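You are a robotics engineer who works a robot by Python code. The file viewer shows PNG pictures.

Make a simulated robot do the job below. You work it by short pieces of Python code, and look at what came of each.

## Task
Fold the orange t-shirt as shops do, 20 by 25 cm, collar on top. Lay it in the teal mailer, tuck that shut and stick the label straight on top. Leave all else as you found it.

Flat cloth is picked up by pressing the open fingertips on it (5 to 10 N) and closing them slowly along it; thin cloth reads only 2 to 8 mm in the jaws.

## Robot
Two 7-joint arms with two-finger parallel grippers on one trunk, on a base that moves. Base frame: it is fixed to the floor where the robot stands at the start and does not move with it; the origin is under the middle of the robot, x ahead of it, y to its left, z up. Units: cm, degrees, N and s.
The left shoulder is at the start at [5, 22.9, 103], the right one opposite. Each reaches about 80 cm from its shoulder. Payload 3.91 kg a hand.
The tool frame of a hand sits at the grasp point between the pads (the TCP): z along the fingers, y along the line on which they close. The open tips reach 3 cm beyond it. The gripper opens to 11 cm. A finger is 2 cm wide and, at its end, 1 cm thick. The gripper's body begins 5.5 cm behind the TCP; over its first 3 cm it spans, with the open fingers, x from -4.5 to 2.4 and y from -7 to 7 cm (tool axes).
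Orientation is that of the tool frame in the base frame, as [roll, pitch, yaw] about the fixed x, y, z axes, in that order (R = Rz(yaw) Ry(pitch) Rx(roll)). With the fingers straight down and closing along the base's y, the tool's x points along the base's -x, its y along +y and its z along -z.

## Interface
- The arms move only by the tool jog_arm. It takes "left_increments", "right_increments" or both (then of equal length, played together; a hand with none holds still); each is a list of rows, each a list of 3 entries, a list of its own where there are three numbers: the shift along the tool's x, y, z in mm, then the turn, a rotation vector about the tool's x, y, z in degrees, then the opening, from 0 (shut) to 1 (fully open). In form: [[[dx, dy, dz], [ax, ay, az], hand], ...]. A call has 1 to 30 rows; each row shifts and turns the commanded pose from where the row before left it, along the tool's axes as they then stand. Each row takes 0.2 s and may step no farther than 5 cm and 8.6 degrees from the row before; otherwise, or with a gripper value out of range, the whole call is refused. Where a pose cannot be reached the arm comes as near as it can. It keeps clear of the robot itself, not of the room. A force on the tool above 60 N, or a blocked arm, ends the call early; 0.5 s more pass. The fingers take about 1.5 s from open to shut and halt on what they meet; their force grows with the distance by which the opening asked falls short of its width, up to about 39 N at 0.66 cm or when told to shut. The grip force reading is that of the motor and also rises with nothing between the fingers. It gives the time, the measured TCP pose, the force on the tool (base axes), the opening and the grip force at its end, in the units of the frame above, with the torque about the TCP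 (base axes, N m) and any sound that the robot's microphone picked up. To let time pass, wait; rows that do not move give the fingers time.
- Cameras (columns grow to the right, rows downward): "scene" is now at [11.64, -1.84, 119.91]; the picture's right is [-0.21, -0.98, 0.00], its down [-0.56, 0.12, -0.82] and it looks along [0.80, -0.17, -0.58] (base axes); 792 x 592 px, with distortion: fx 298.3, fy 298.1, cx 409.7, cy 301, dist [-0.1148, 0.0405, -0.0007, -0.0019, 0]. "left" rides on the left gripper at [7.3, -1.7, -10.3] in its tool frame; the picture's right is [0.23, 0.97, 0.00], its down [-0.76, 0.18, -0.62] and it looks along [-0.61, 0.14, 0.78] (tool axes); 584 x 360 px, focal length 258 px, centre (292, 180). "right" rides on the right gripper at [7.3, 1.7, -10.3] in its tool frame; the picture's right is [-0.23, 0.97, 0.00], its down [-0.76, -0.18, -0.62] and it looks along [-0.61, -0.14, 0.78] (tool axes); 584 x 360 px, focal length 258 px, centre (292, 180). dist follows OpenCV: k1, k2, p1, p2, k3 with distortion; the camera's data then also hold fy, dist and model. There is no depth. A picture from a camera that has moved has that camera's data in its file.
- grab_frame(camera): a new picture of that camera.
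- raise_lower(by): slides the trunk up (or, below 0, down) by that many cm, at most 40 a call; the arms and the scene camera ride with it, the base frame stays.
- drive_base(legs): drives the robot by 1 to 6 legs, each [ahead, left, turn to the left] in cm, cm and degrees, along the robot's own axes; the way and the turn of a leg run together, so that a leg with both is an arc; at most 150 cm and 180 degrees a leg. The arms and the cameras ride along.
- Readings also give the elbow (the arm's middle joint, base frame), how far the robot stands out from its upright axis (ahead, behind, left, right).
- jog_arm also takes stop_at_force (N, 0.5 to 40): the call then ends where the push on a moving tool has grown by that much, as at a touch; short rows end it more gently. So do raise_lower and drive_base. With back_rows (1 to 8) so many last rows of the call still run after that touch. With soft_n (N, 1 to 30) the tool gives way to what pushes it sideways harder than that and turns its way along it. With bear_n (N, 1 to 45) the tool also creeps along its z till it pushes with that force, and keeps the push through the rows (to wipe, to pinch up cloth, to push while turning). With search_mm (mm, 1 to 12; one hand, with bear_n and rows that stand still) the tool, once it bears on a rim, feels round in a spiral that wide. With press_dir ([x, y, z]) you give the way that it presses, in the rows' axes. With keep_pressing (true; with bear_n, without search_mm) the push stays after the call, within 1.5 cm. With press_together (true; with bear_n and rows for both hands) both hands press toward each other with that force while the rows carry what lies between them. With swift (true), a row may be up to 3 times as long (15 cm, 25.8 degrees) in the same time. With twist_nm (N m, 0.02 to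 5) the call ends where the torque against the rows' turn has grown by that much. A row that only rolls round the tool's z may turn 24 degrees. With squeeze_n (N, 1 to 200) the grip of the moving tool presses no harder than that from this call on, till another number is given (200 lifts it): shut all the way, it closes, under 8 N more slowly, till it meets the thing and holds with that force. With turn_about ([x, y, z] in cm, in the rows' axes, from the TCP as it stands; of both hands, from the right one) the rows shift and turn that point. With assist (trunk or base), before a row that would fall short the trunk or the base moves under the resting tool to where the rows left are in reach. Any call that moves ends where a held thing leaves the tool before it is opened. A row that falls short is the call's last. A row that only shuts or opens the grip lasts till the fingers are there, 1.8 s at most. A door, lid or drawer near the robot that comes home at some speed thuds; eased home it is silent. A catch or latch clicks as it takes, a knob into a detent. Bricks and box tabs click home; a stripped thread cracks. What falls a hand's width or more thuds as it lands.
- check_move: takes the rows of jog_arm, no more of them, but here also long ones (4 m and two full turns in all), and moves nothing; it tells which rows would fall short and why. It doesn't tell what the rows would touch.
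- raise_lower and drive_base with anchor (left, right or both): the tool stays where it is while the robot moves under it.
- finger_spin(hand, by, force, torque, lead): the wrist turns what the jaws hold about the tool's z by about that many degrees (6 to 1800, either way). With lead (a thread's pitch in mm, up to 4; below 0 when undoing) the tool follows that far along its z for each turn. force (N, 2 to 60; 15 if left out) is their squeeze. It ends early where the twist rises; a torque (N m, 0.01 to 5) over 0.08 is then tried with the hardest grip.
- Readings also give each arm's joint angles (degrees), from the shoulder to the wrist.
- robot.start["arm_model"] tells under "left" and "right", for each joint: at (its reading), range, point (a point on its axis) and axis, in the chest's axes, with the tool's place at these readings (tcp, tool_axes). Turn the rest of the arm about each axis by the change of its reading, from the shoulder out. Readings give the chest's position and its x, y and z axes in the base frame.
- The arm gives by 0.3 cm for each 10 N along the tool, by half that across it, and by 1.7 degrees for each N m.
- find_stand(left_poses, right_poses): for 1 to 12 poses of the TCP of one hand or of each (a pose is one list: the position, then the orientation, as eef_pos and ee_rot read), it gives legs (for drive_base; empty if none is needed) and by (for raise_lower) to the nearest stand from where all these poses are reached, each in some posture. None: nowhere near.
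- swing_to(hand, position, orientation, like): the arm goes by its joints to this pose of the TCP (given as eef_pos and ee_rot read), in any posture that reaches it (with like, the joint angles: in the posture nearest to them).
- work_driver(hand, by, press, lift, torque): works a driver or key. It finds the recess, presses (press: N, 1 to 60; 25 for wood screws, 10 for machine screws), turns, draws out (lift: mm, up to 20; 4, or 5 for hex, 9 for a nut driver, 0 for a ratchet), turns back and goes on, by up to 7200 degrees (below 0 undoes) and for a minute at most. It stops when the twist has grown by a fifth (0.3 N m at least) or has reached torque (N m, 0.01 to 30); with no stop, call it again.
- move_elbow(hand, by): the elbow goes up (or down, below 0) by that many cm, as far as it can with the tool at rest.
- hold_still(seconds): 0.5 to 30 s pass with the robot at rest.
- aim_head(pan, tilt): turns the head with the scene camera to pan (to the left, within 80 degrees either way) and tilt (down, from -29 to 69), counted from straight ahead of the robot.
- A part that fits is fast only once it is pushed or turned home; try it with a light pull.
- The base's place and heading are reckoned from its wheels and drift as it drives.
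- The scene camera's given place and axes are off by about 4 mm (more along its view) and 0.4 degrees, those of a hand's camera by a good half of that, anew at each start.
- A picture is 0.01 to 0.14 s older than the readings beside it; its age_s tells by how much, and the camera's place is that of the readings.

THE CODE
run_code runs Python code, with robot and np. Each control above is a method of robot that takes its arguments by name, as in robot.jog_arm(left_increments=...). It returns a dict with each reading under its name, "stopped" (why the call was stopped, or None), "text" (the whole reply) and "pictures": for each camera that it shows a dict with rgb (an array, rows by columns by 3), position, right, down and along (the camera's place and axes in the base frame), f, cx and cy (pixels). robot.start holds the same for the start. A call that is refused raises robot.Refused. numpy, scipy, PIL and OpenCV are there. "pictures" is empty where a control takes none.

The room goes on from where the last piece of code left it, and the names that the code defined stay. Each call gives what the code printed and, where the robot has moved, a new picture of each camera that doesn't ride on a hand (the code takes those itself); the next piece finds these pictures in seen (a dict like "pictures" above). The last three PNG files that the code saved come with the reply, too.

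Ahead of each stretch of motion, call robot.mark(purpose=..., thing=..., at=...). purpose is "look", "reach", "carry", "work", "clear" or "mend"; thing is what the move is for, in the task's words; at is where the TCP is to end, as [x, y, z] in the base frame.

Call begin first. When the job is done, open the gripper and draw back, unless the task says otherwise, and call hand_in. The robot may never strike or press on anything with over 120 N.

Request:
begin()

```text
The code runs in /workdir/runs/start0.
time: 0.0
left_eef_pos: [48.36, 22.31, 100.34]
left_ee_rot: [180.0, -0.3, -179.5]
left_wrist_force: [0.0, 0.0, 0.0]
left_wrist_torque: [0.0, 0.0, 0.0]
left_grip_width: 10.99
left_finger_force: 0.0
left_joint angles: [96.6, 40.8, -69.4, 88.7, 95.1, -115.1, 50.4]
left_elbow: [29.39, 41.79, 106.48]
right_eef_pos: [37.94, -17.7, 94.48]
right_ee_rot: [-180.0, 0.0, 179.5]
right_wrist_force: [0.0, 0.0, 0.0]
right_wrist_torque: [0.0, 0.0, 0.0]
right_grip_width: 10.99
right_finger_force: 0.0
right_joint angles: [81.5, 43.8, -58.8, 117.8, -83.5, 115.1, -105.7]
right_elbow: [28.5, -43.11, 100.51]
trunk travel left (down, up): [-25.0, 25.3]
robot x, y, heading: [0.06, 0.32, -0.1]
stands out: [53.0, 30.0, 49.0, 50.0]
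chest position: [-0.01, 0.0, 103.01]
chest axes: [[1.0, 0.0, 0.0], [0.0, 1.0, 0.0], [0.0, 0.0, 1.0]]
head pan, tilt: [-12.0, 35.2]
at 0 s; pictures: scene
```

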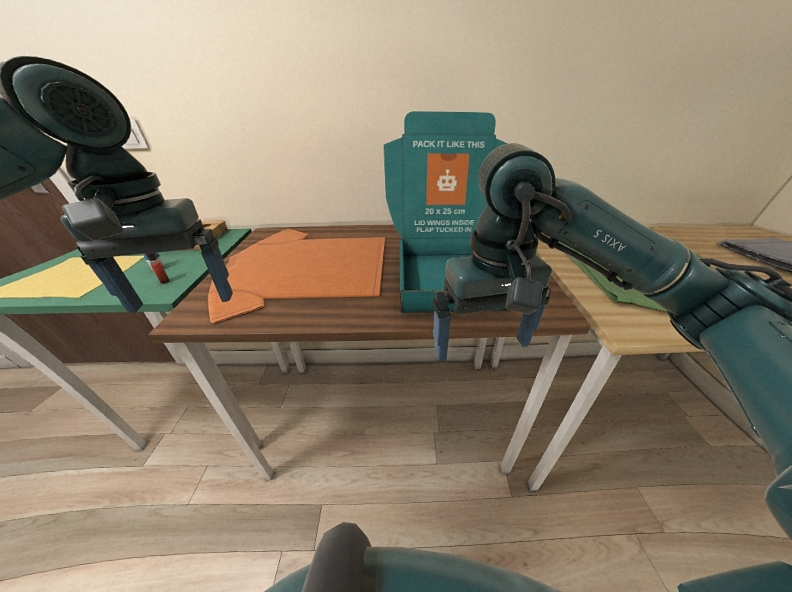

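```python
import numpy as np, cv2, json
from PIL import Image
print(robot.start.keys())
for k,v in robot.start.items():
    if k not in ('pictures','text'): print(k, v)
print([m for m in dir(robot) if not m.startswith('_')])
P={}
for c in ['scene','left','right']:
    r=robot.grab_frame(camera=c)
    p=r['pictures'][c]
    P[c]=p
    print(c,{k:v for k,v in p.items() if k!='rgb'})
Image.fromarray(P['scene']['rgb']).resize((1584,1184),Image.LANCZOS).save('s.png')
Image.fromarray(P['left']['rgb']).resize((1168,720),Image.LANCZOS).save('l.png')
Image.fromarray(P['right']['rgb']).resize((1168,720),Image.LANCZOS).save('r.png')
```

```text
dict_keys(['stopped', 'text', 'time', 'left_eef_pos', 'left_ee_rot', 'left_wrist_force', 'left_wrist_torque', 'left_grip_width', 'left_finger_force', 'left_joint angles', 'left_elbow', 'right_eef_pos', 'right_ee_rot', 'right_wrist_force', 'right_wrist_torque', 'right_grip_width', 'right_finger_force', 'right_joint angles', 'right_elbow', 'trunk travel left (down, up)', 'robot x, y, heading', 'stands out', 'chest position', 'chest axes', 'head pan, tilt', 'pictures', 'arm_model'])
stopped None
time 0.0
left_eef_pos [48.36, 22.31, 100.34]
left_ee_rot [180.0, -0.3, -179.5]
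left_wrist_force [0.0, 0.0, 0.0]
left_wrist_torque [0.0, 0.0, 0.0]
left_grip_width 10.99
left_finger_force 0.0
left_joint angles [96.6, 40.8, -69.4, 88.7, 95.1, -115.1, 50.4]
left_elbow [29.39, 41.79, 106.48]
right_eef_pos [37.94, -17.7, 94.48]
right_ee_rot [-180.0, 0.0, 179.5]
right_wrist_force [0.0, 0.0, 0.0]
right_wrist_torque [0.0, 0.0, 0.0]
right_grip_width 10.99
right_finger_force 0.0
right_joint angles [81.5, 43.8, -58.8, 117.8, -83.5, 115.1, -105.7]
right_elbow [28.5, -43.11, 100.51]
trunk travel left (down, up) [-25.0, 25.3]
robot x, y, heading [0.06, 0.32, -0.1]
stands out [53.0, 30.0, 49.0, 50.0]
chest position [-0.01, 0.0, 103.01]
chest axes [[1.0, 0.0, 0.0], [0.0, 1.0, 0.0], [0.0, 0.0, 1.0]]
head pan, tilt [-12.0, 35.2]
arm_model {'left': {'at': [96.61, 40.83, -69.42, 88.67, 95.15, -115.11, 50.43], 'range': [[-66.0, 170.0], [-23.0, 147.0], [-147.0, 147.0], [2.0, 144.0], [-164.0, 164.0], [-115.0, 115.0], [-172.0, 172.0]], 'point': [[5.0, 16.46, 0.0], [5.0, 22.9, 0.0], [11.99, 28.98, 0.81], [29.44, 41.75, 3.54], [36.53, 36.44, 7.74], [48.46, 22.3, 16.34], [48.43, 22.3, 10.84]], 'axis': [[0.0, -1.0, 0.0], [-0.1151, 0.0, 0.9934], [-0.7516, -0.6538, -0.0871], [0.336, -0.266, -0.9035], [-0.5848, 0.693, -0.4215], [-0.7655, -0.6435, 0.004], [0.0051, 0.0002, 1.0]], 'slides': [False, False, False, False, False, False, False], 'tcp': [48.36, 22.3, -2.66], 'tool_axes': [[-1.0, -0.0085, 0.0051], [-0.0085, 1.0, -0.0002], [-0.0051, -0.0002, -1.0]]}, 'right': {'at': [81.49, 43.8, -58.85, 117.82, -83.48, 115.15, -105.7], 'range': [[-66.0, 170.0], [-23.0, 147.0], [-147.0, 147.0], [2.0, 144.0], [-164.0, 164.0], [-115.0, 115.0], [-172.0, 172.0]], 'point': [[5.0, -16.46, 0.0], [5.0, -22.9, 0.0], [11.64, -29.34, -0.99], [28.45, -43.12, -2.46], [32.76, -35.42, 1.82], [37.91, -17.69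, 10.49], [37.92, -17.69, 4.99]], 'axis': [[0.0, -1.0, 0.0], [-0.148, 0.0, -0.989], [0.7138, -0.6921, -0.1068], [-0.2275, -0.3734, 0.8993], [0.2526, 0.8693, 0.4248], [-0.9602, 0.2794, -0.0007], [0.0007, -0.0003, -1.0]], 'slides': [False, False, False, False, False, False, False], 'tcp': [37.92, -17.69, -8.51], 'tool_axes': [[-1.0, 0.0091, -0.0007], [0.0091, 1.0, -0.0003], [0.0007, -0.0003, -1.0]]}}
['Refused', 'start']
scene {'position': array([ 11.64,  -1.84, 119.91]), 'right': array([-0.2075, -0.9782,  0.    ]), 'down': array([-0.5641,  0.1196, -0.817 ]), 'along': array([ 0.7992, -0.1695, -0.5767]), 'f': 298.3, 'cx': 409.7, 'cy': 301.0, 'fy': 298.1, 'dist': array([-0.1148,  0.0405, -0.0007, -0.0019,  0.    ]), 'model': 'radial', 'age_s': 0.1}
left {'position': array([ 41.17,  20.54, 110.6 ]), 'right': array([-2.380e-01,  9.713e-01,  9.000e-04]), 'down': array([0.7614, 0.186 , 0.621 ]), 'along': array([ 0.603 ,  0.1485, -0.7839]), 'f': 258.1, 'cx': 292.0, 'cy': 180.0, 'age_s': 0.091}
right {'position': array([ 30.69, -15.97, 104.81]), 'right': array([2.335e-01, 9.723e-01, 9.000e-04]), 'down': array([ 0.7587, -0.1828,  0.6253]), 'along': array([ 0.6082, -0.1454, -0.7804]), 'f': 258.1, 'cx': 292.0, 'cy': 180.0, 'age_s': 0.08}
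at 0 s; pictures: s.png, l.png, r.png
```

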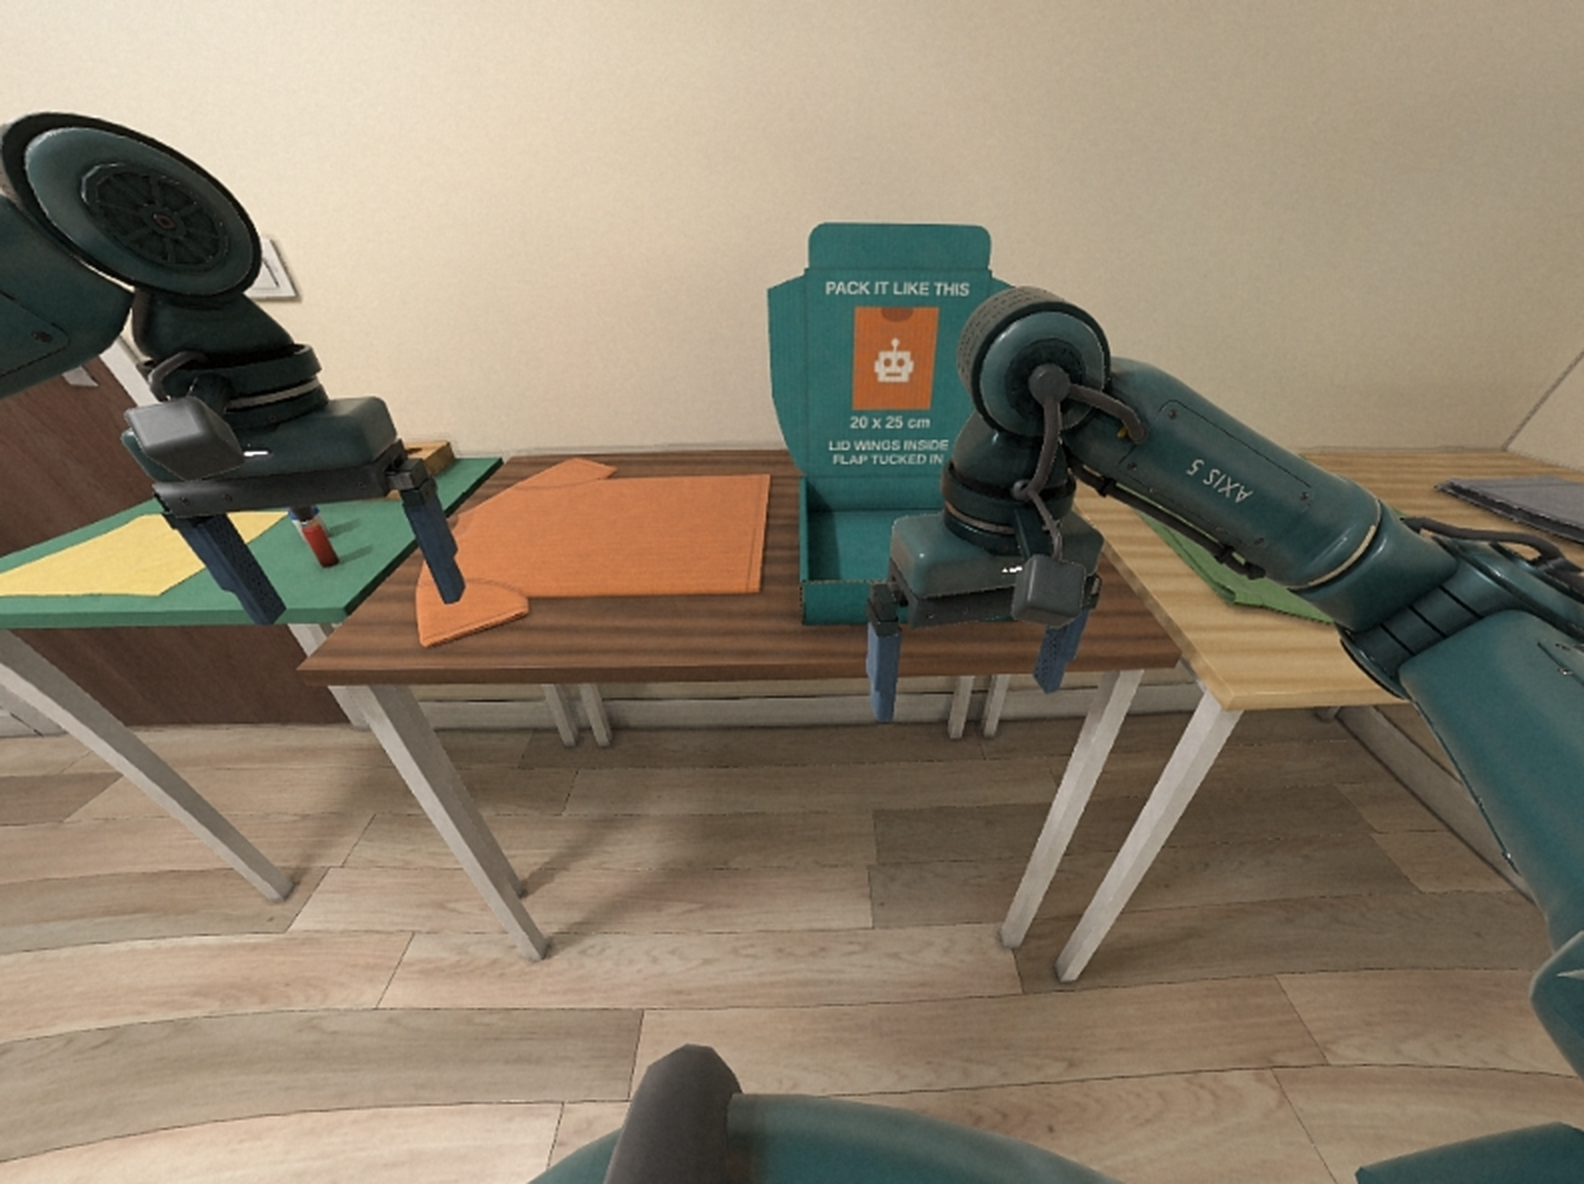

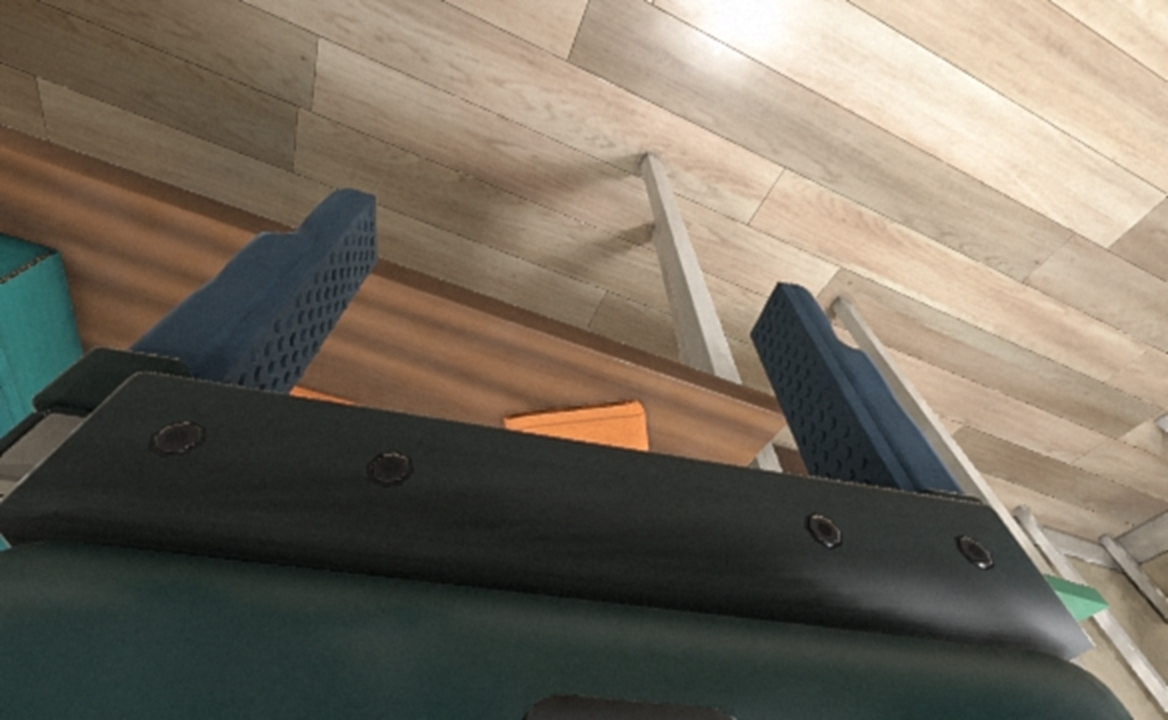

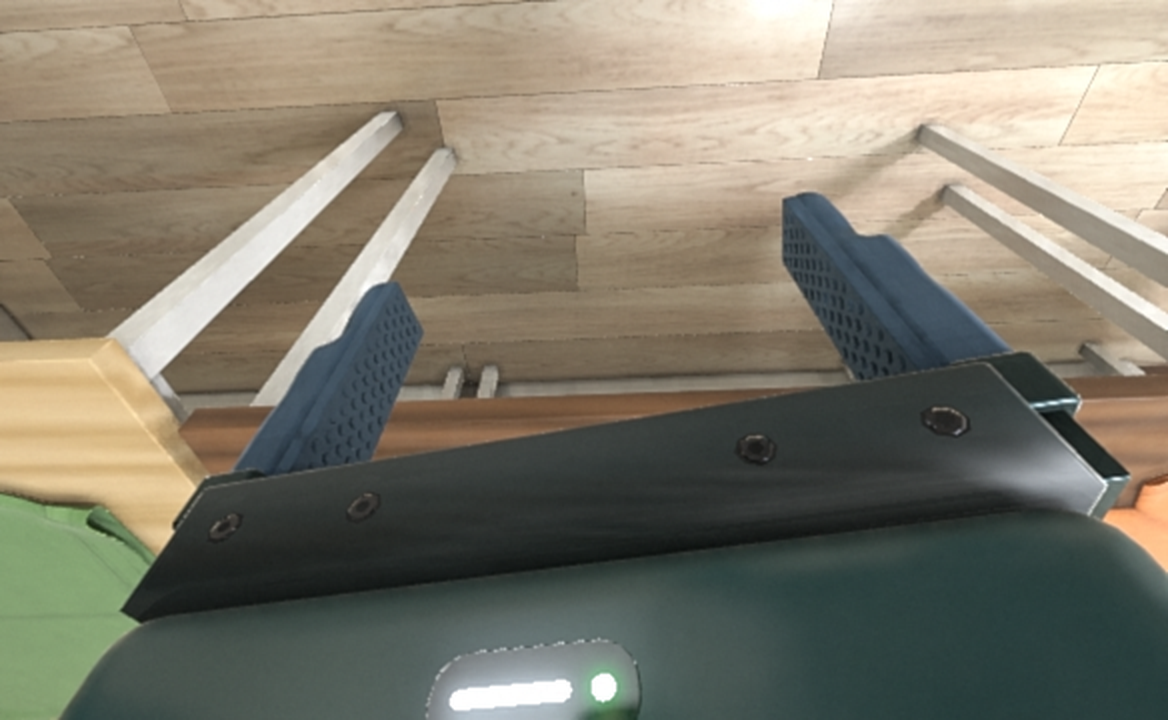

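```python
from scipy.spatial.transform import Rotation as Rot
def ray(p,u,v):
    f=p['f']; fy=p.get('fy',f)
    if 'dist' in p and p['dist'] is not None:
        K=np.array([[f,0,p['cx']],[0,fy,p['cy']],[0,0,1]])
        x,y=cv2.undistortPointsIter(np.array([[[u,v]]],float),K,np.array(p['dist'],float),None,None,(3,100,1e-9))[0,0]
    else:
        x=(u-p['cx'])/f; y=(v-p['cy'])/fy
    d=x*np.array(p['right'])+y*np.array(p['down'])+np.array(p['along'])
    return np.array(p['position'],float), d/np.linalg.norm(d)
def onz(p,u,v,z):
    o,d=ray(p,u,v); return o+d*(z-o[2])/d[2]
def proj(p,X):
    X=np.atleast_2d(np.array(X,float))-np.array(p['position'])
    x=X@np.array(p['right']); y=X@np.array(p['down']); z=X@np.array(p['along'])
    x=x/z;y=y/z
    f=p['f']; fy=p.get('fy',f)
    if 'dist' in p and p['dist'] is not None:
        k1,k2,p1,p2,k3=p['dist']; r2=x*x+y*y
        rad=1+k1*r2+k2*r2*r2+k3*r2**3
        x,y=x*rad+2*p1*x*y+p2*(r2+2*x*x), y*rad+p1*(r2+2*y*y)+2*p2*x*y
    return np.stack([x*f+p['cx'],y*fy+p['cy']],1)
def tri(*obs):
    A=np.zeros((3,3));b=np.zeros(3);R=[]
    for p,u,v in obs:
        o,d=ray(p,u,v);M=np.eye(3)-np.outer(d,d);A+=M;b+=M@o;R.append((o,M))
    X=np.linalg.solve(A,b)
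    return X,[round(float(np.linalg.norm(M@(X-o))),2) for o,M in R]
def crop(p,box,s,name,grid=True):
    x0,y0,x1,y1=box
    im=Image.fromarray(p['rgb'] if isinstance(p,dict) else p).crop(box).resize((int((x1-x0)*s),int((y1-y0)*s)),Image.BICUBIC)
    a=np.array(im)
    if grid:
        st=10 if s>=8 else (20 if s>=3.5 else 50)
        for x in range((x0//st+1)*st,x1,st):
            X=int((x-x0+0.5)*s); cv2.line(a,(X,0),(X,8),(255,255,0),1); cv2.putText(a,str(x),(X-12,20),0,0.4,(255,255,0),1)
        for y in range((y0//st+1)*st,y1,st):
            Y=int((y-y0+0.5)*s); cv2.line(a,(0,Y),(8,Y),(255,255,0),1); cv2.putText(a,str(y),(10,Y+4),0,0.4,(255,255,0),1)
    Image.fromarray(a).save(name)
np.set_printoptions(precision=2,suppress=True)
S=P['scene'];L=P['left'];Rr=P['right']
print('sleeve corner',tri((S,210.5,322.5),(L,320,200.5)))
print('sleeve corner2',tri((S,264,305.5),(L,252,210)))
print('table corner',tri((S,149,334),(L,393,210)))
print('leg',tri((S,271,480),(L,325,77)))
print('box corner',tri((S,401,312),(L,41,177)))
print('wood tbl',tri((S,613,354),(Rr,55,170)))
crop(S,(180,200,420,350),6,'s.png')
crop(S,(370,100,560,350),5,'l.png')
```

```text
sleeve corner (array([68.97, 31.83, 78.99]), [0.42, 0.42])
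sleeve corner2 (array([75.23, 21.27, 77.68]), [0.32, 0.32])
table corner (array([68.13, 44.89, 78.7 ]), [0.33, 0.33])
leg (array([70.42, 41.16,  0.02]), [0.8, 0.8])
box corner (array([ 74.85, -13.08,  74.5 ]), [2.81, 2.81])
wood tbl (array([ 43.21, -51.4 ,  77.29]), [0.13, 0.13])
at 0 s; pictures: s.png, l.png
```

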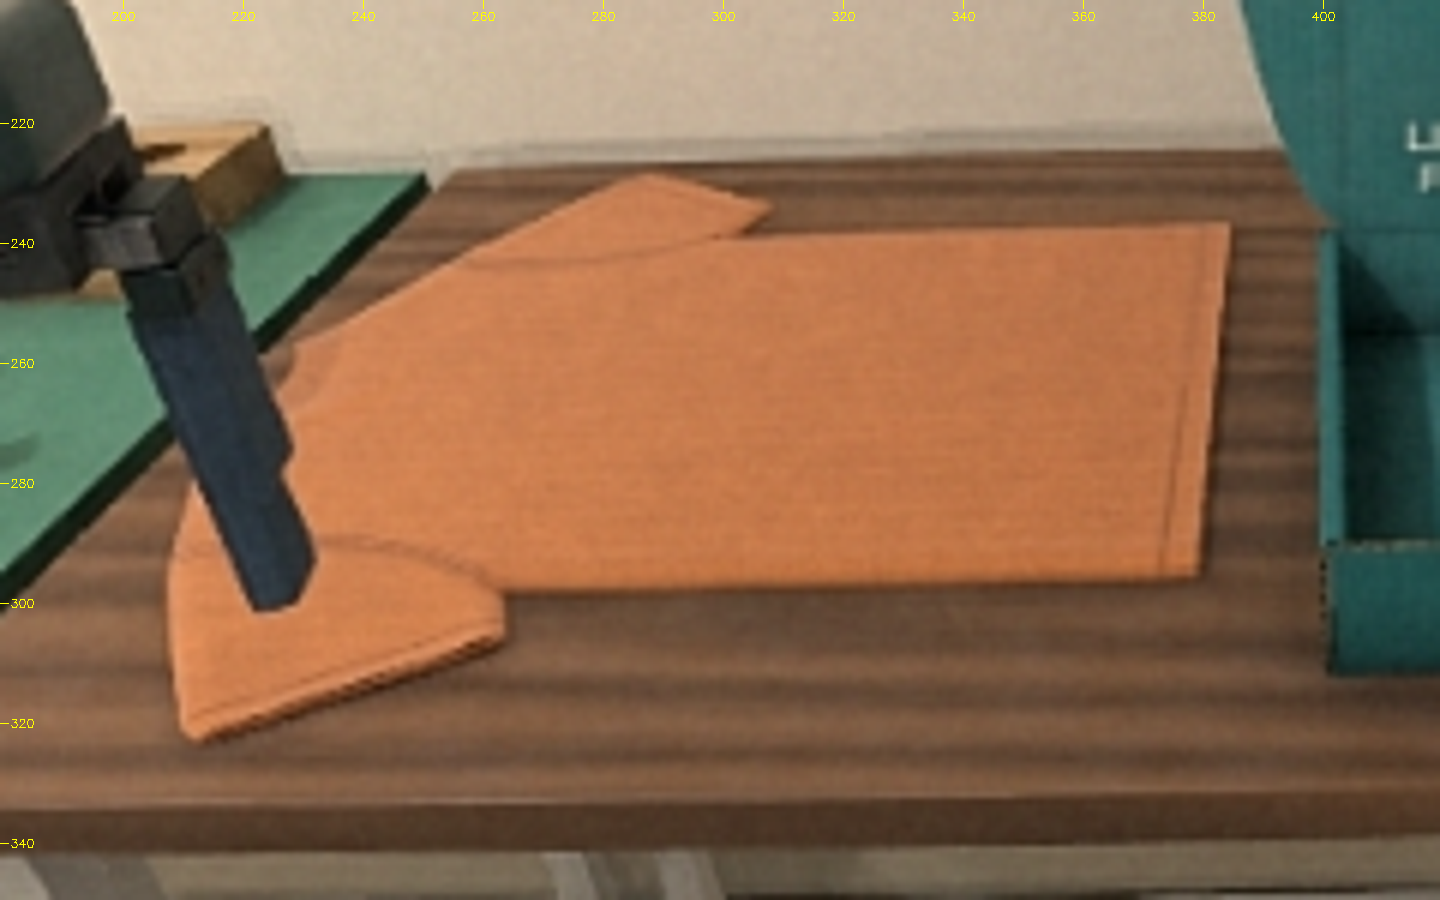

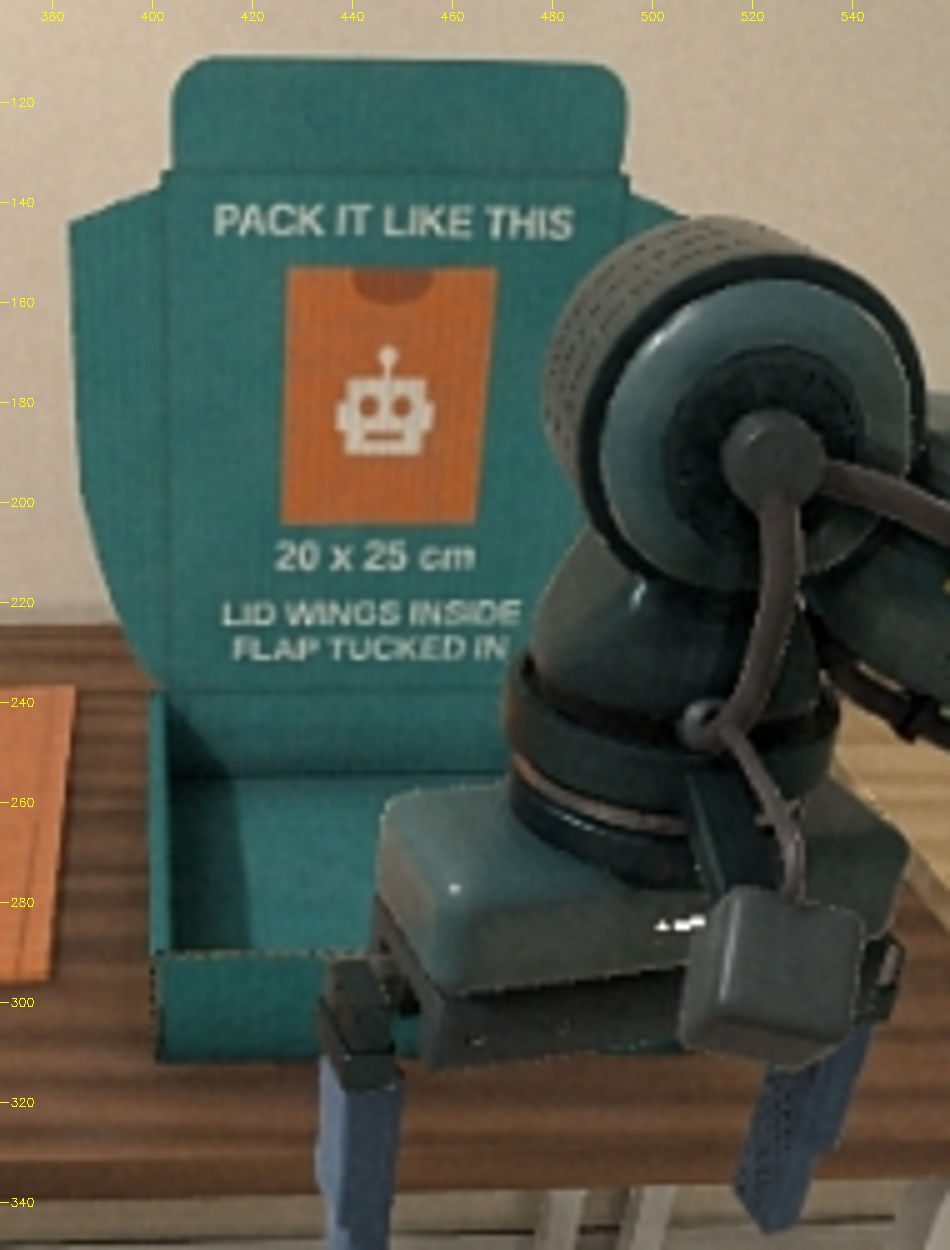

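```python
zt=78.0
pts=dict(tFL=(149,334),tFR=(590,329),tBL=(255,227),tBm=(390,224),hemN=(379,295),hemF=(384,236),armN=(263,298),slN1=(264,305.5),slN2=(210.5,322.5),shN=(207.5,293),armF=(299,238.5),slF1=(308,233),slF2=(287,227.5),shF=(257,242),neckF=(229,257),boxFL=(401,312),boxBLin=(403,254))
for k,(u,v) in pts.items(): print(k,onz(S,u,v,zt))
def ortho(p,z,c,ang,w,h,s=8,name=None):
    # top view; up = heading ang; c centre
    a=np.radians(ang); e1=np.array([np.cos(a),np.sin(a)]); e2=np.array([-np.sin(a),np.cos(a)])
    jj,ii=np.meshgrid(np.arange(int(w*s)),np.arange(int(h*s)))
    X=np.array(c)[None,None]+((h/2-ii/s))[...,None]*e1+((w/2-jj/s))[...,None]*e2
    X3=np.concatenate([X,np.full(X.shape[:2]+(1,),z)],-1).reshape(-1,3)
    uv=proj(p,X3).reshape(X.shape).astype(np.float32)
    zz=((X3-np.array(p['position']))@np.array(p['along'])).reshape(X.shape[:2])
    uv[zz<1]=-10
    im=cv2.remap(p['rgb'],uv[...,0],uv[...,1],cv2.INTER_CUBIC)
    if name: Image.fromarray(im).save(name)
    return im
ortho(S,zt,(85,-15),-13,180,100,8,'s.png');
```

```text
tFL [69.2  45.34 78.  ]
tFR [ 50.7  -51.34  78.  ]
tBL [132.07  35.12  78.  ]
tBm [122.11 -17.46  78.  ]
hemN [73.87 -7.16 78.  ]
hemF [110.82 -13.55  78.  ]
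armN [78.69 21.9  78.  ]
slN1 [75.21 21.02 78.  ]
slN2 [70.78 32.42 78.  ]
shN [84.4  37.52 78.  ]
armF [115.61  16.33  78.  ]
slF1 [120.09  13.5   78.  ]
slF2 [127.99  22.12  78.  ]
shF [116.24  31.05  78.  ]
neckF [105.96  37.85  78.  ]
boxFL [ 65.81 -11.27  78.  ]
boxBLin [ 95.26 -17.42  78.  ]
at 0 s; pictures: s.png
```

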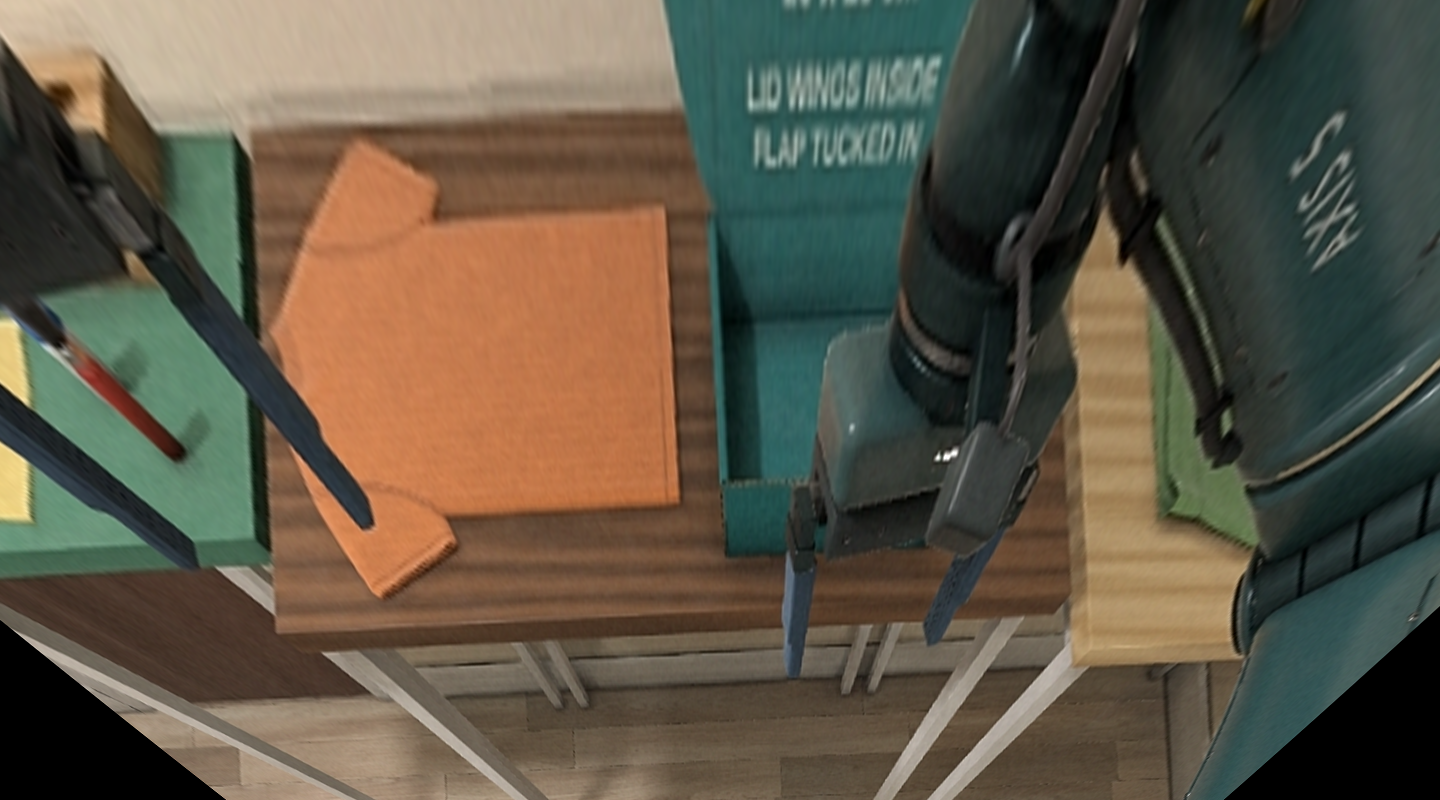

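```python
TH=np.radians(-10.8); EA=np.array([np.cos(TH),np.sin(TH),0]); EB=np.array([-np.sin(TH),np.cos(TH),0]); EZ=np.array([0,0,1.])
O=np.array([0,0,0.])
def toT(X): X=np.array(X,float)-O; return np.array([X@EA,X@EB,X[2]])
def frT(a,b,z): return O+a*EA+b*EB+z*EZ
for k,(u,v) in pts.items(): print(k,toT(onz(S,u,v,zt)))
def eul(R): return Rot.from_matrix(R).as_euler('xyz',degrees=True)
def mat(e): return Rot.from_euler('xyz',e,degrees=True).as_matrix()
R0=np.array([[-1,0,0],[0,1,0],[0,0,-1.]])
def Rz(a): return Rot.from_euler('z',a,degrees=True).as_matrix()
def Ry(a): return Rot.from_euler('y',a,degrees=True).as_matrix()
def Rx(a): return Rot.from_euler('x',a,degrees=True).as_matrix()
def ori(yaw=0,fwd=0,side=0):
    # table frame: fwd>0 fingers point away from robot; side>0 fingers point to the left; yaw about own axis first
    return Rz(np.degrees(TH))@Rx(side)@Ry(-fwd)@Rz(yaw)@R0
def pose(a,b,z,R): return list(np.round(frT(a,b,z),2))+list(np.round(eul(R),1))
for a in (105,110,115,120):
  for fw in (0,30):
    try:
        r=robot.find_stand(left_poses=[pose(a,43,81,ori(0,fw))],right_poses=[pose(a-4,10,81,ori(0,fw))])
        print(a,fw,r['text'])
    except Exception as e: print(a,fw,e)
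```

```text
tFL [59.48 57.5  78.  ]
tFR [ 59.43 -40.93  78.  ]
tBL [123.15  59.24  78.  ]
tBm [123.21   5.73  78.  ]
hemN [73.91  6.81 78.  ]
hemF [111.39   7.46  78.  ]
armN [73.2  36.26 78.  ]
slN1 [69.94 34.74 78.  ]
slN2 [63.45 45.11 78.  ]
shN [75.87 52.67 78.  ]
armF [110.5   37.71  78.  ]
slF1 [115.43  35.76  78.  ]
slF2 [121.58  45.71  78.  ]
shF [108.36  52.28  78.  ]
neckF [96.99 57.03 78.  ]
boxFL [66.76  1.26 78.  ]
boxBLin [96.84  0.74 78.  ]
105 0 legs: [[45.0, 7.5, 0.0], [0.0, 0.0, -15.0]]
by: 0.0
105 30 legs: [[45.0, 7.5, 0.0], [0.0, 0.0, -15.0]]
by: 0.0
110 0 legs: None
by: None
110 30 legs: [[45.0, 0.0, 0.0]]
by: 0.0
115 0 legs: None
by: None
115 30 legs: [[45.0, 15.0, 0.0], [0.0, 0.0, -15.0]]
by: 0.0
120 0 legs: None
by: None
120 30 legs: None
by: None
at 0 s; pictures: scene
```

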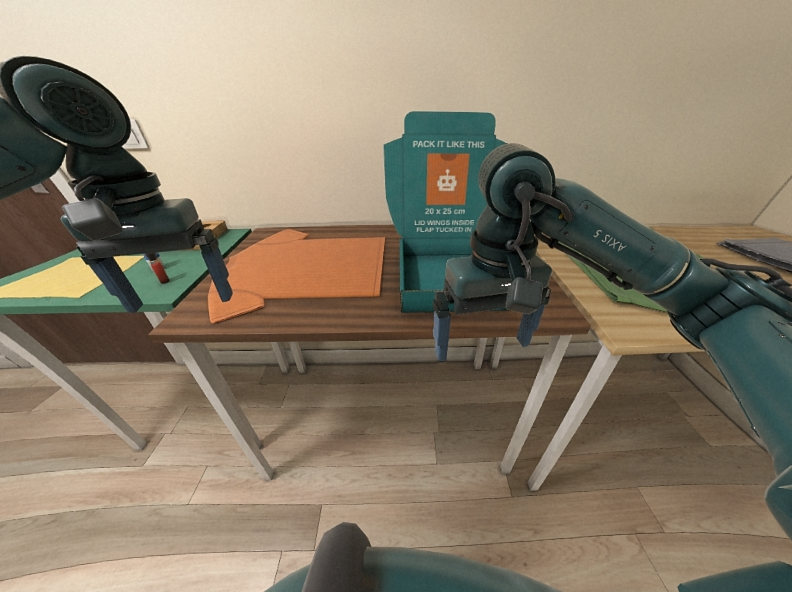

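```python
S0=S
robot.mark(purpose="look",thing="table edge and orange t-shirt",at=[48.4,22.3,100.3])
r=robot.aim_head(pan=0,tilt=60)
print(r['text'])
S=robot.grab_frame(camera='scene')['pictures']['scene']
print({k:v for k,v in S.items() if k!='rgb'})
Image.fromarray(S['rgb']).resize((1584,1184),Image.LANCZOS).save('s.png')
```

```text
time: 1.3
left_eef_pos: [48.36, 22.3, 100.34]
left_ee_rot: [180.0, -0.3, -179.5]
left_wrist_force: [0.2, -0.1, 0.1]
left_wrist_torque: [0.0, 0.02, 0.01]
left_grip_width: 10.99
left_finger_force: 0.0
left_joint angles: [96.6, 40.8, -69.4, 88.7, 95.1, -115.1, 50.4]
left_elbow: [29.41, 41.7, 106.48]
right_eef_pos: [37.94, -17.7, 94.48]
right_ee_rot: [-180.0, 0.0, 179.5]
right_wrist_force: [-0.1, 0.1, -0.1]
right_wrist_torque: [-0.01, 0.0, 0.0]
right_grip_width: 10.99
right_finger_force: 0.0
right_joint angles: [81.5, 43.8, -58.8, 117.8, -83.5, 115.1, -105.7]
right_elbow: [28.5, -43.11, 100.51]
trunk travel left (down, up): [-25.0, 25.3]
robot x, y, heading: [0.06, 0.32, -0.1]
stands out: [53.0, 30.0, 49.0, 50.0]
chest position: [-0.01, 0.0, 103.01]
chest axes: [[1.0, 0.0, 0.0], [0.0, 1.0, 0.0], [0.0, 0.0, 1.0]]
head pan, tilt: [-0.1, 60.0]
{'position': array([  9.66,  -0.01, 116.48]), 'right': array([-0., -1.,  0.]), 'down': array([-0.87,  0.  , -0.5 ]), 'along': array([ 0.5 , -0.  , -0.87]), 'f': 298.3, 'cx': 409.7, 'cy': 301.0, 'fy': 298.1, 'dist': array([-0.11,  0.04, -0.  , -0.  ,  0.  ]), 'model': 'radial', 'age_s': 0.093}
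at 1 s; pictures: scene, s.png
```

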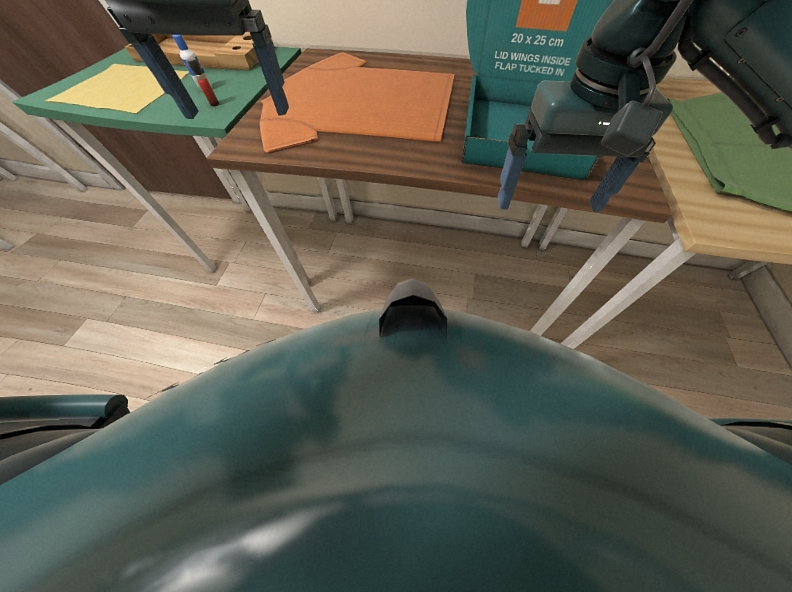

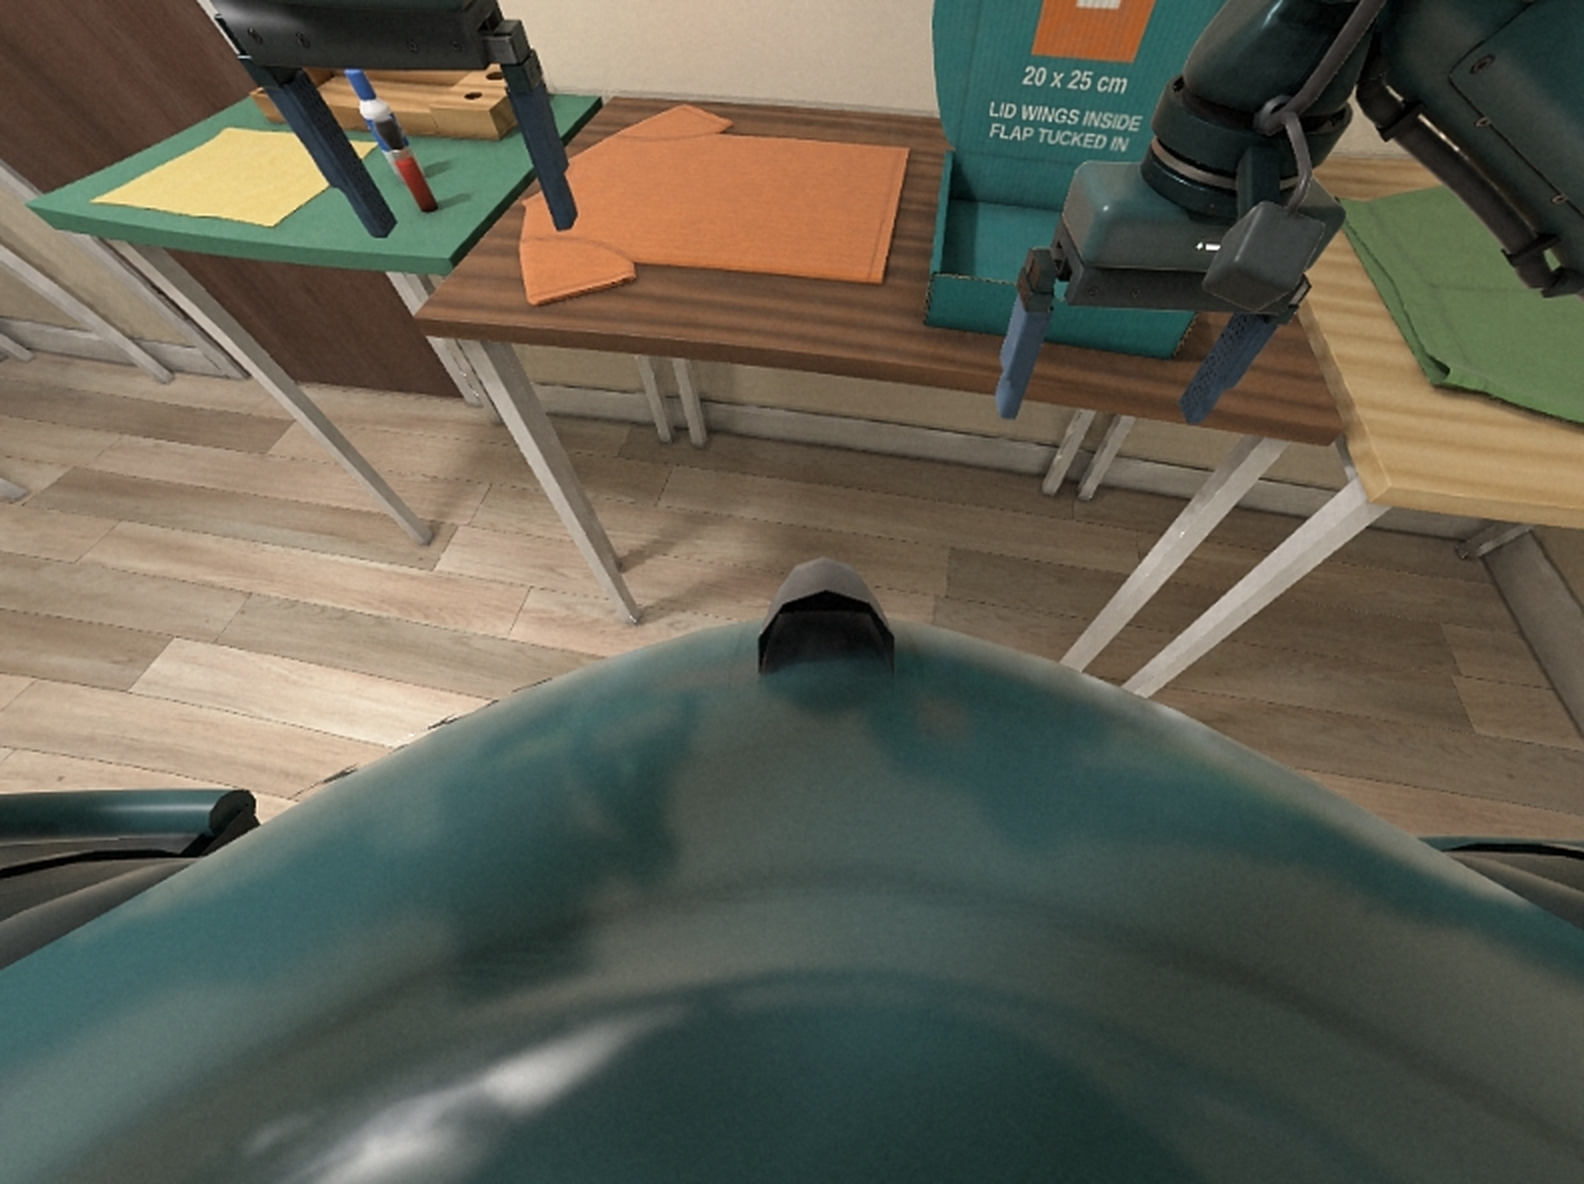

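```python
from scipy.spatial.transform import Slerp
ST=dict(r)
def upd(r):
    global ST
    for k,v in r.items():
        if k not in('pictures',): ST[k]=v
    return r
def cur(h): return np.array(ST[h+'_eef_pos'],float), mat(ST[h+'_ee_rot'])
def torows(p0,R0_,seq):
    rows=[];p=p0.copy();R=R0_.copy()
    for (q,Q,g) in seq:
        d=R.T@(np.array(q)-p)*10; w=Rot.from_matrix(R.T@Q).as_rotvec(degrees=True)
        rows.append([[float(x) for x in d],[float(x) for x in w],float(np.clip(g,0,1))]); p=np.array(q,float);R=Q
    return rows
def chk(**kw):
    a={}
    for h,seq in kw.items(): a[h+'_increments']=torows(*cur(h),seq)
    try: return robot.check_move(**a)['text']
    except Exception as e: return 'REF '+str(e)
# probe: left hand pointing to the right, closed, brought toward the trunk at table height
Rp=Rx(-90)@R0
for z in (78,):
    seq=[(np.array([40,10,z]),Rx(-60)@R0,0),(np.array([36,0,z]),Rp,0)]+[(np.array([x,0,z]),Rp,0) for x in range(34,4,-2)]
    print(chk(left=seq))
```

```text
left hand would fall short: row 10, 11, 12, 13, 14, 15, 16, 17 (row 10: the arm would meet the robot's body; short by 0.5 cm and 0.0 degrees; no clear posture reaches the last pose from here; it does with the base -7.1 cm ahead and -7.1 to the left; with assist the robot looks for a place from which the rows are in reach)
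at 1 s; pictures: scene
```

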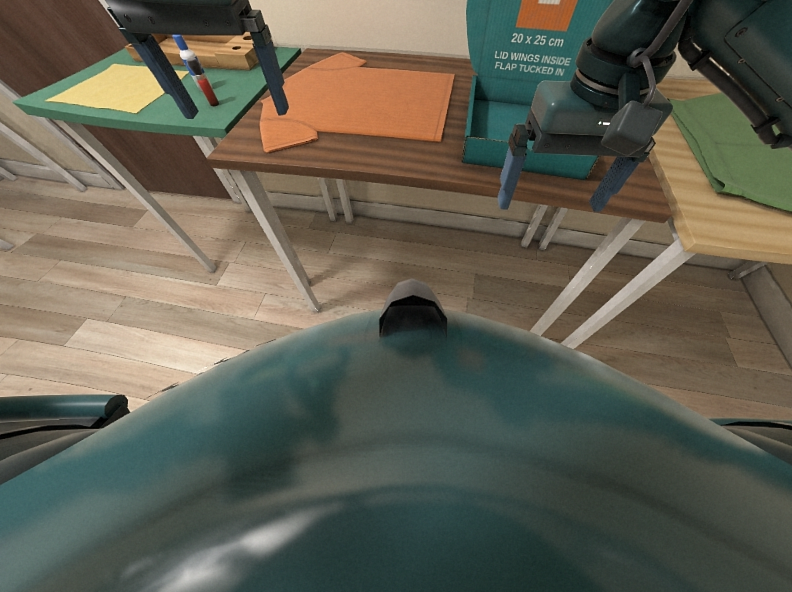

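```python
for z in (90,78,70,60,50):
    Rp=Rz(-50)@Rx(-70)@R0
    seq=[(np.array([40,10,z]),Rx(-60)@R0,0),(np.array([32,0,z]),Rp,0)]+[(np.array([x,0,z]),Rp,0) for x in range(28,2,-1)]
    t=chk(left=seq); print(z,t[:260])
print({i+3:x for i,x in enumerate(range(28,2,-1))})
```

```text
90 left hand would fall short: row 13, 14, 15, 16, 17, 18, 19, 20, 21, 22, 23, 24, 25, 26, 27, 28 (row 13: the arm would meet the robot's body; short by 0.6 cm and 0.0 degrees; no clear posture reaches the last pose from here; it does with the base -14.1 cm ahead
78 left hand would fall short: row 17, 18, 19, 20, 21, 22, 23, 24, 25, 26, 27, 28 (row 17: the arm would meet the robot's body; short by 1.0 cm and 0.0 degrees; no clear posture reaches the last pose from here; it does with the base -14.1 cm ahead and 14.1 to the
70 left hand would fall short: row 14, 15, 16, 17, 18, 19, 20, 21, 22, 23, 24, 25, 26, 27, 28 (row 14: the arm would meet the robot's body; short by 0.5 cm and 0.0 degrees; no clear posture reaches the last pose from here; it does with the base -20.0 cm ahead and
60 left hand would fall short: row 9, 10, 11, 12, 13, 14, 15, 16, 17, 18, 19, 20, 21, 22, 23, 24, 25, 26, 27, 28 (row 9: the arm would meet the robot's body; short by 1.0 cm and 0.0 degrees; no clear posture reaches the last pose from here; it does with the base 
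50 left hand would fall short: row 2, 3, 4, 5, 6, 7, 8, 9, 10, 11, 12, 13, 14, 15, 16, 17, 18, 19, 20, 21, 22, 23, 24, 25, 26, 27, 28 (row 2: the arm is stretched; short by 2.7 cm and 10.0 degrees; no clear posture reaches the last pose from here; it does with th
{3: 28, 4: 27, 5: 26, 6: 25, 7: 24, 8: 23, 9: 22, 10: 21, 11: 20, 12: 19, 13: 18, 14: 17, 15: 16, 16: 15, 17: 14, 18: 13, 19: 12, 20: 11, 21: 10, 22: 9, 23: 8, 24: 7, 25: 6, 26: 5, 27: 4, 28: 3}
at 1 s; pictures: scene
```

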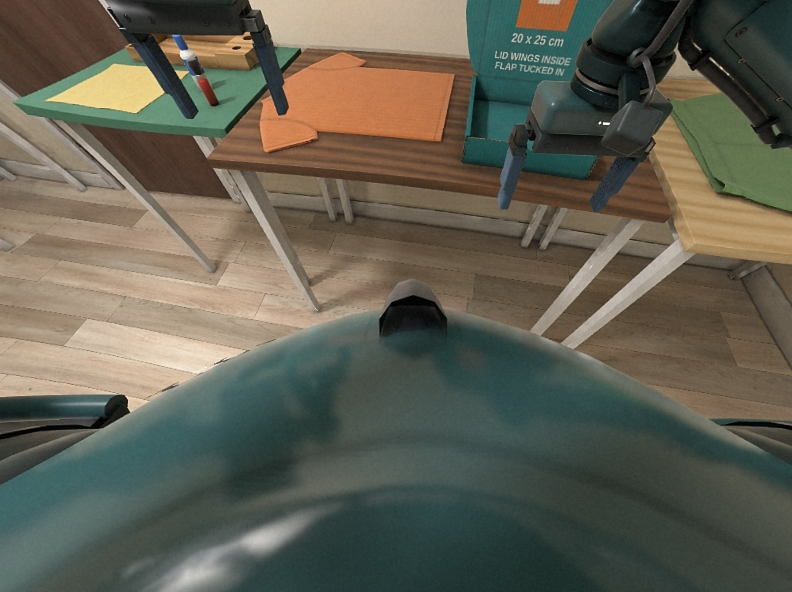

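```python
AM=robot.start['arm_model']
def fk(h,q):
    m=AM[h]; T=np.eye(4); ps=[];ax=[]
    for i in range(7):
        a=np.array(m['axis'][i]);a=a/np.linalg.norm(a);p=np.array(m['point'][i])
        ps.append(T[:3,:3]@p+T[:3,3]); ax.append(T[:3,:3]@a)
        R=Rot.from_rotvec(a*np.radians(q[i]-m['at'][i])).as_matrix()
        M=np.eye(4);M[:3,:3]=R;M[:3,3]=p-R@p;T=T@M
    Rt=np.array(m['tool_axes']).T
    return T[:3,:3]@np.array(m['tcp'])+T[:3,3], T[:3,:3]@Rt, np.array(ps), np.array(ax)
from scipy.optimize import least_squares
def ik(h,p,R,q0,w=0.004):
    rg=np.array(AM[h]['range']); q0=np.clip(q0,rg[:,0]+.01,rg[:,1]-.01)
    def f(q):
        P_,R_,_,_=fk(h,q)
        return np.concatenate([P_-p,Rot.from_matrix(R_.T@R).as_rotvec()*20,w*(q-q0)])
    s=least_squares(f,q0,bounds=(rg[:,0],rg[:,1]),x_scale=30)
    e=f(s.x); return s.x,np.linalg.norm(e[:3]),np.degrees(np.linalg.norm(e[3:6])/20)
def orir(yaw=0,fwd=0,side=0): return Rx(side)@Ry(-fwd)@Rz(yaw)@R0
def tipose(a,b,z,R,ar,br):  # fingertip centre -> TCP in robot frame
    return np.array([a-ar,b-br,z])-3*R[:,2]
ar,br=41.5,22
for h,(a0,b0),(a1,b1) in (('left',(67,43.5),(117.6,44)),('right',(75,11),(110,12))):
    seq=[]
    for (a,b,z,fw) in [(a0,b0,85,30),(a0,b0,78,30),(82.3,b0,92,0),(164.6-a0,b0,80,-30),(164.6-a0,b0,88,0),(a1,b1,84,35),(a1,b1,78,35),(102.3,b1,92,40),(204.6-a1,b1,80,45)]:
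        R=orir(0,fw); seq.append((tipose(a,b,z,R,ar,br),R,0.4))
    print(h,chk(**{h:seq}))
    q=np.array(ST[h+'_joint angles'])
    for p,R,g in seq:
        q,e1,e2=ik(h,p-[0,0,103],R,q); print(np.round(q),round(e1,1),round(e2,1),fk(h,q)[2][3]+[ar,br,103])
```

```text
left left hand would fall short: row 1, 2, 3, 4 (row 1: joint 4 at its end (1 is at the shoulder); short by 9.9 cm and 11.0 degrees; another posture of the arm reaches the last pose; with assist the robot looks for a place from which the rows are in reach)
[  84.   59.  -71.  144.   87. -102.   83.] 6.9 18.8 [ 63.89  70.61 101.71]
[ 68.  59. -83. 144.  61. -95.  85.] 7.2 17.5 [63.15 70.36 96.67]
[  87.   50.  -65.  112.   97. -111.   63.] 0.0 0.0 [ 67.92  67.41 102.81]
[  86.    3.  -88.    8.   91. -115.    6.] 0.6 1.6 [ 77.51  44.43 101.13]
[  91.   33.  -78.   72.   87. -102.   39.] 0.0 0.0 [ 73.48  60.29 103.73]
[ 86.  19. -82.  41.  69. -59.  25.] 0.0 0.0 [ 76.38  53.25 101.4 ]
[ 81.  18. -83.  39.  67. -53.  26.] 0.0 0.0 [76.28 52.57 98.56]
[ 90.  47. -79. 101.  60. -76.  54.] 0.0 0.0 [ 68.91  66.42 103.36]
[ 71.  64. -88. 137.  29. -75.  81.] 0.0 0.0 [60.89 72.02 98.23]
right right hand would fall short: row 1, 2 (row 1: joint 4 at its end (1 is at the shoulder); short by 1.7 cm and 4.0 degrees; another posture of the arm reaches the last pose; with assist the robot looks for a place from which the rows are in reach)
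[  75.   33.  -73.  144. -119.  113.  -80.] 0.8 2.1 [ 72.8  -16.17  96.67]
[  68.   36.  -86.  144. -138.  106.  -81.] 0.4 0.9 [ 70.71 -17.73  93.22]
[  84.   30.  -62.  108.  -87.  115. -103.] 0.0 0.0 [ 74.13 -14.97 101.23]
[  80.   15.  -77.   57.  -83.  115. -134.] 0.0 0.0 [76.54 -7.02 98.03]
[  86.   28.  -71.   92.  -94.  107. -117.] 0.0 0.0 [ 74.76 -13.7  101.44]
[  84.   19.  -81.   69. -125.   72. -127.] 0.0 0.0 [ 76.26  -9.32 100.18]
[  79.   19.  -84.   67. -129.   66. -125.] 0.0 0.0 [75.94 -9.03 97.36]
[  89.   29.  -79.   95. -126.   84. -115.] 0.0 0.0 [ 74.57 -14.2  103.13]
[  75.   35.  -88.  116. -148.   83.  -97.] 0.0 0.0 [ 72.03 -17.23  96.22]
at 1 s; pictures: scene
```

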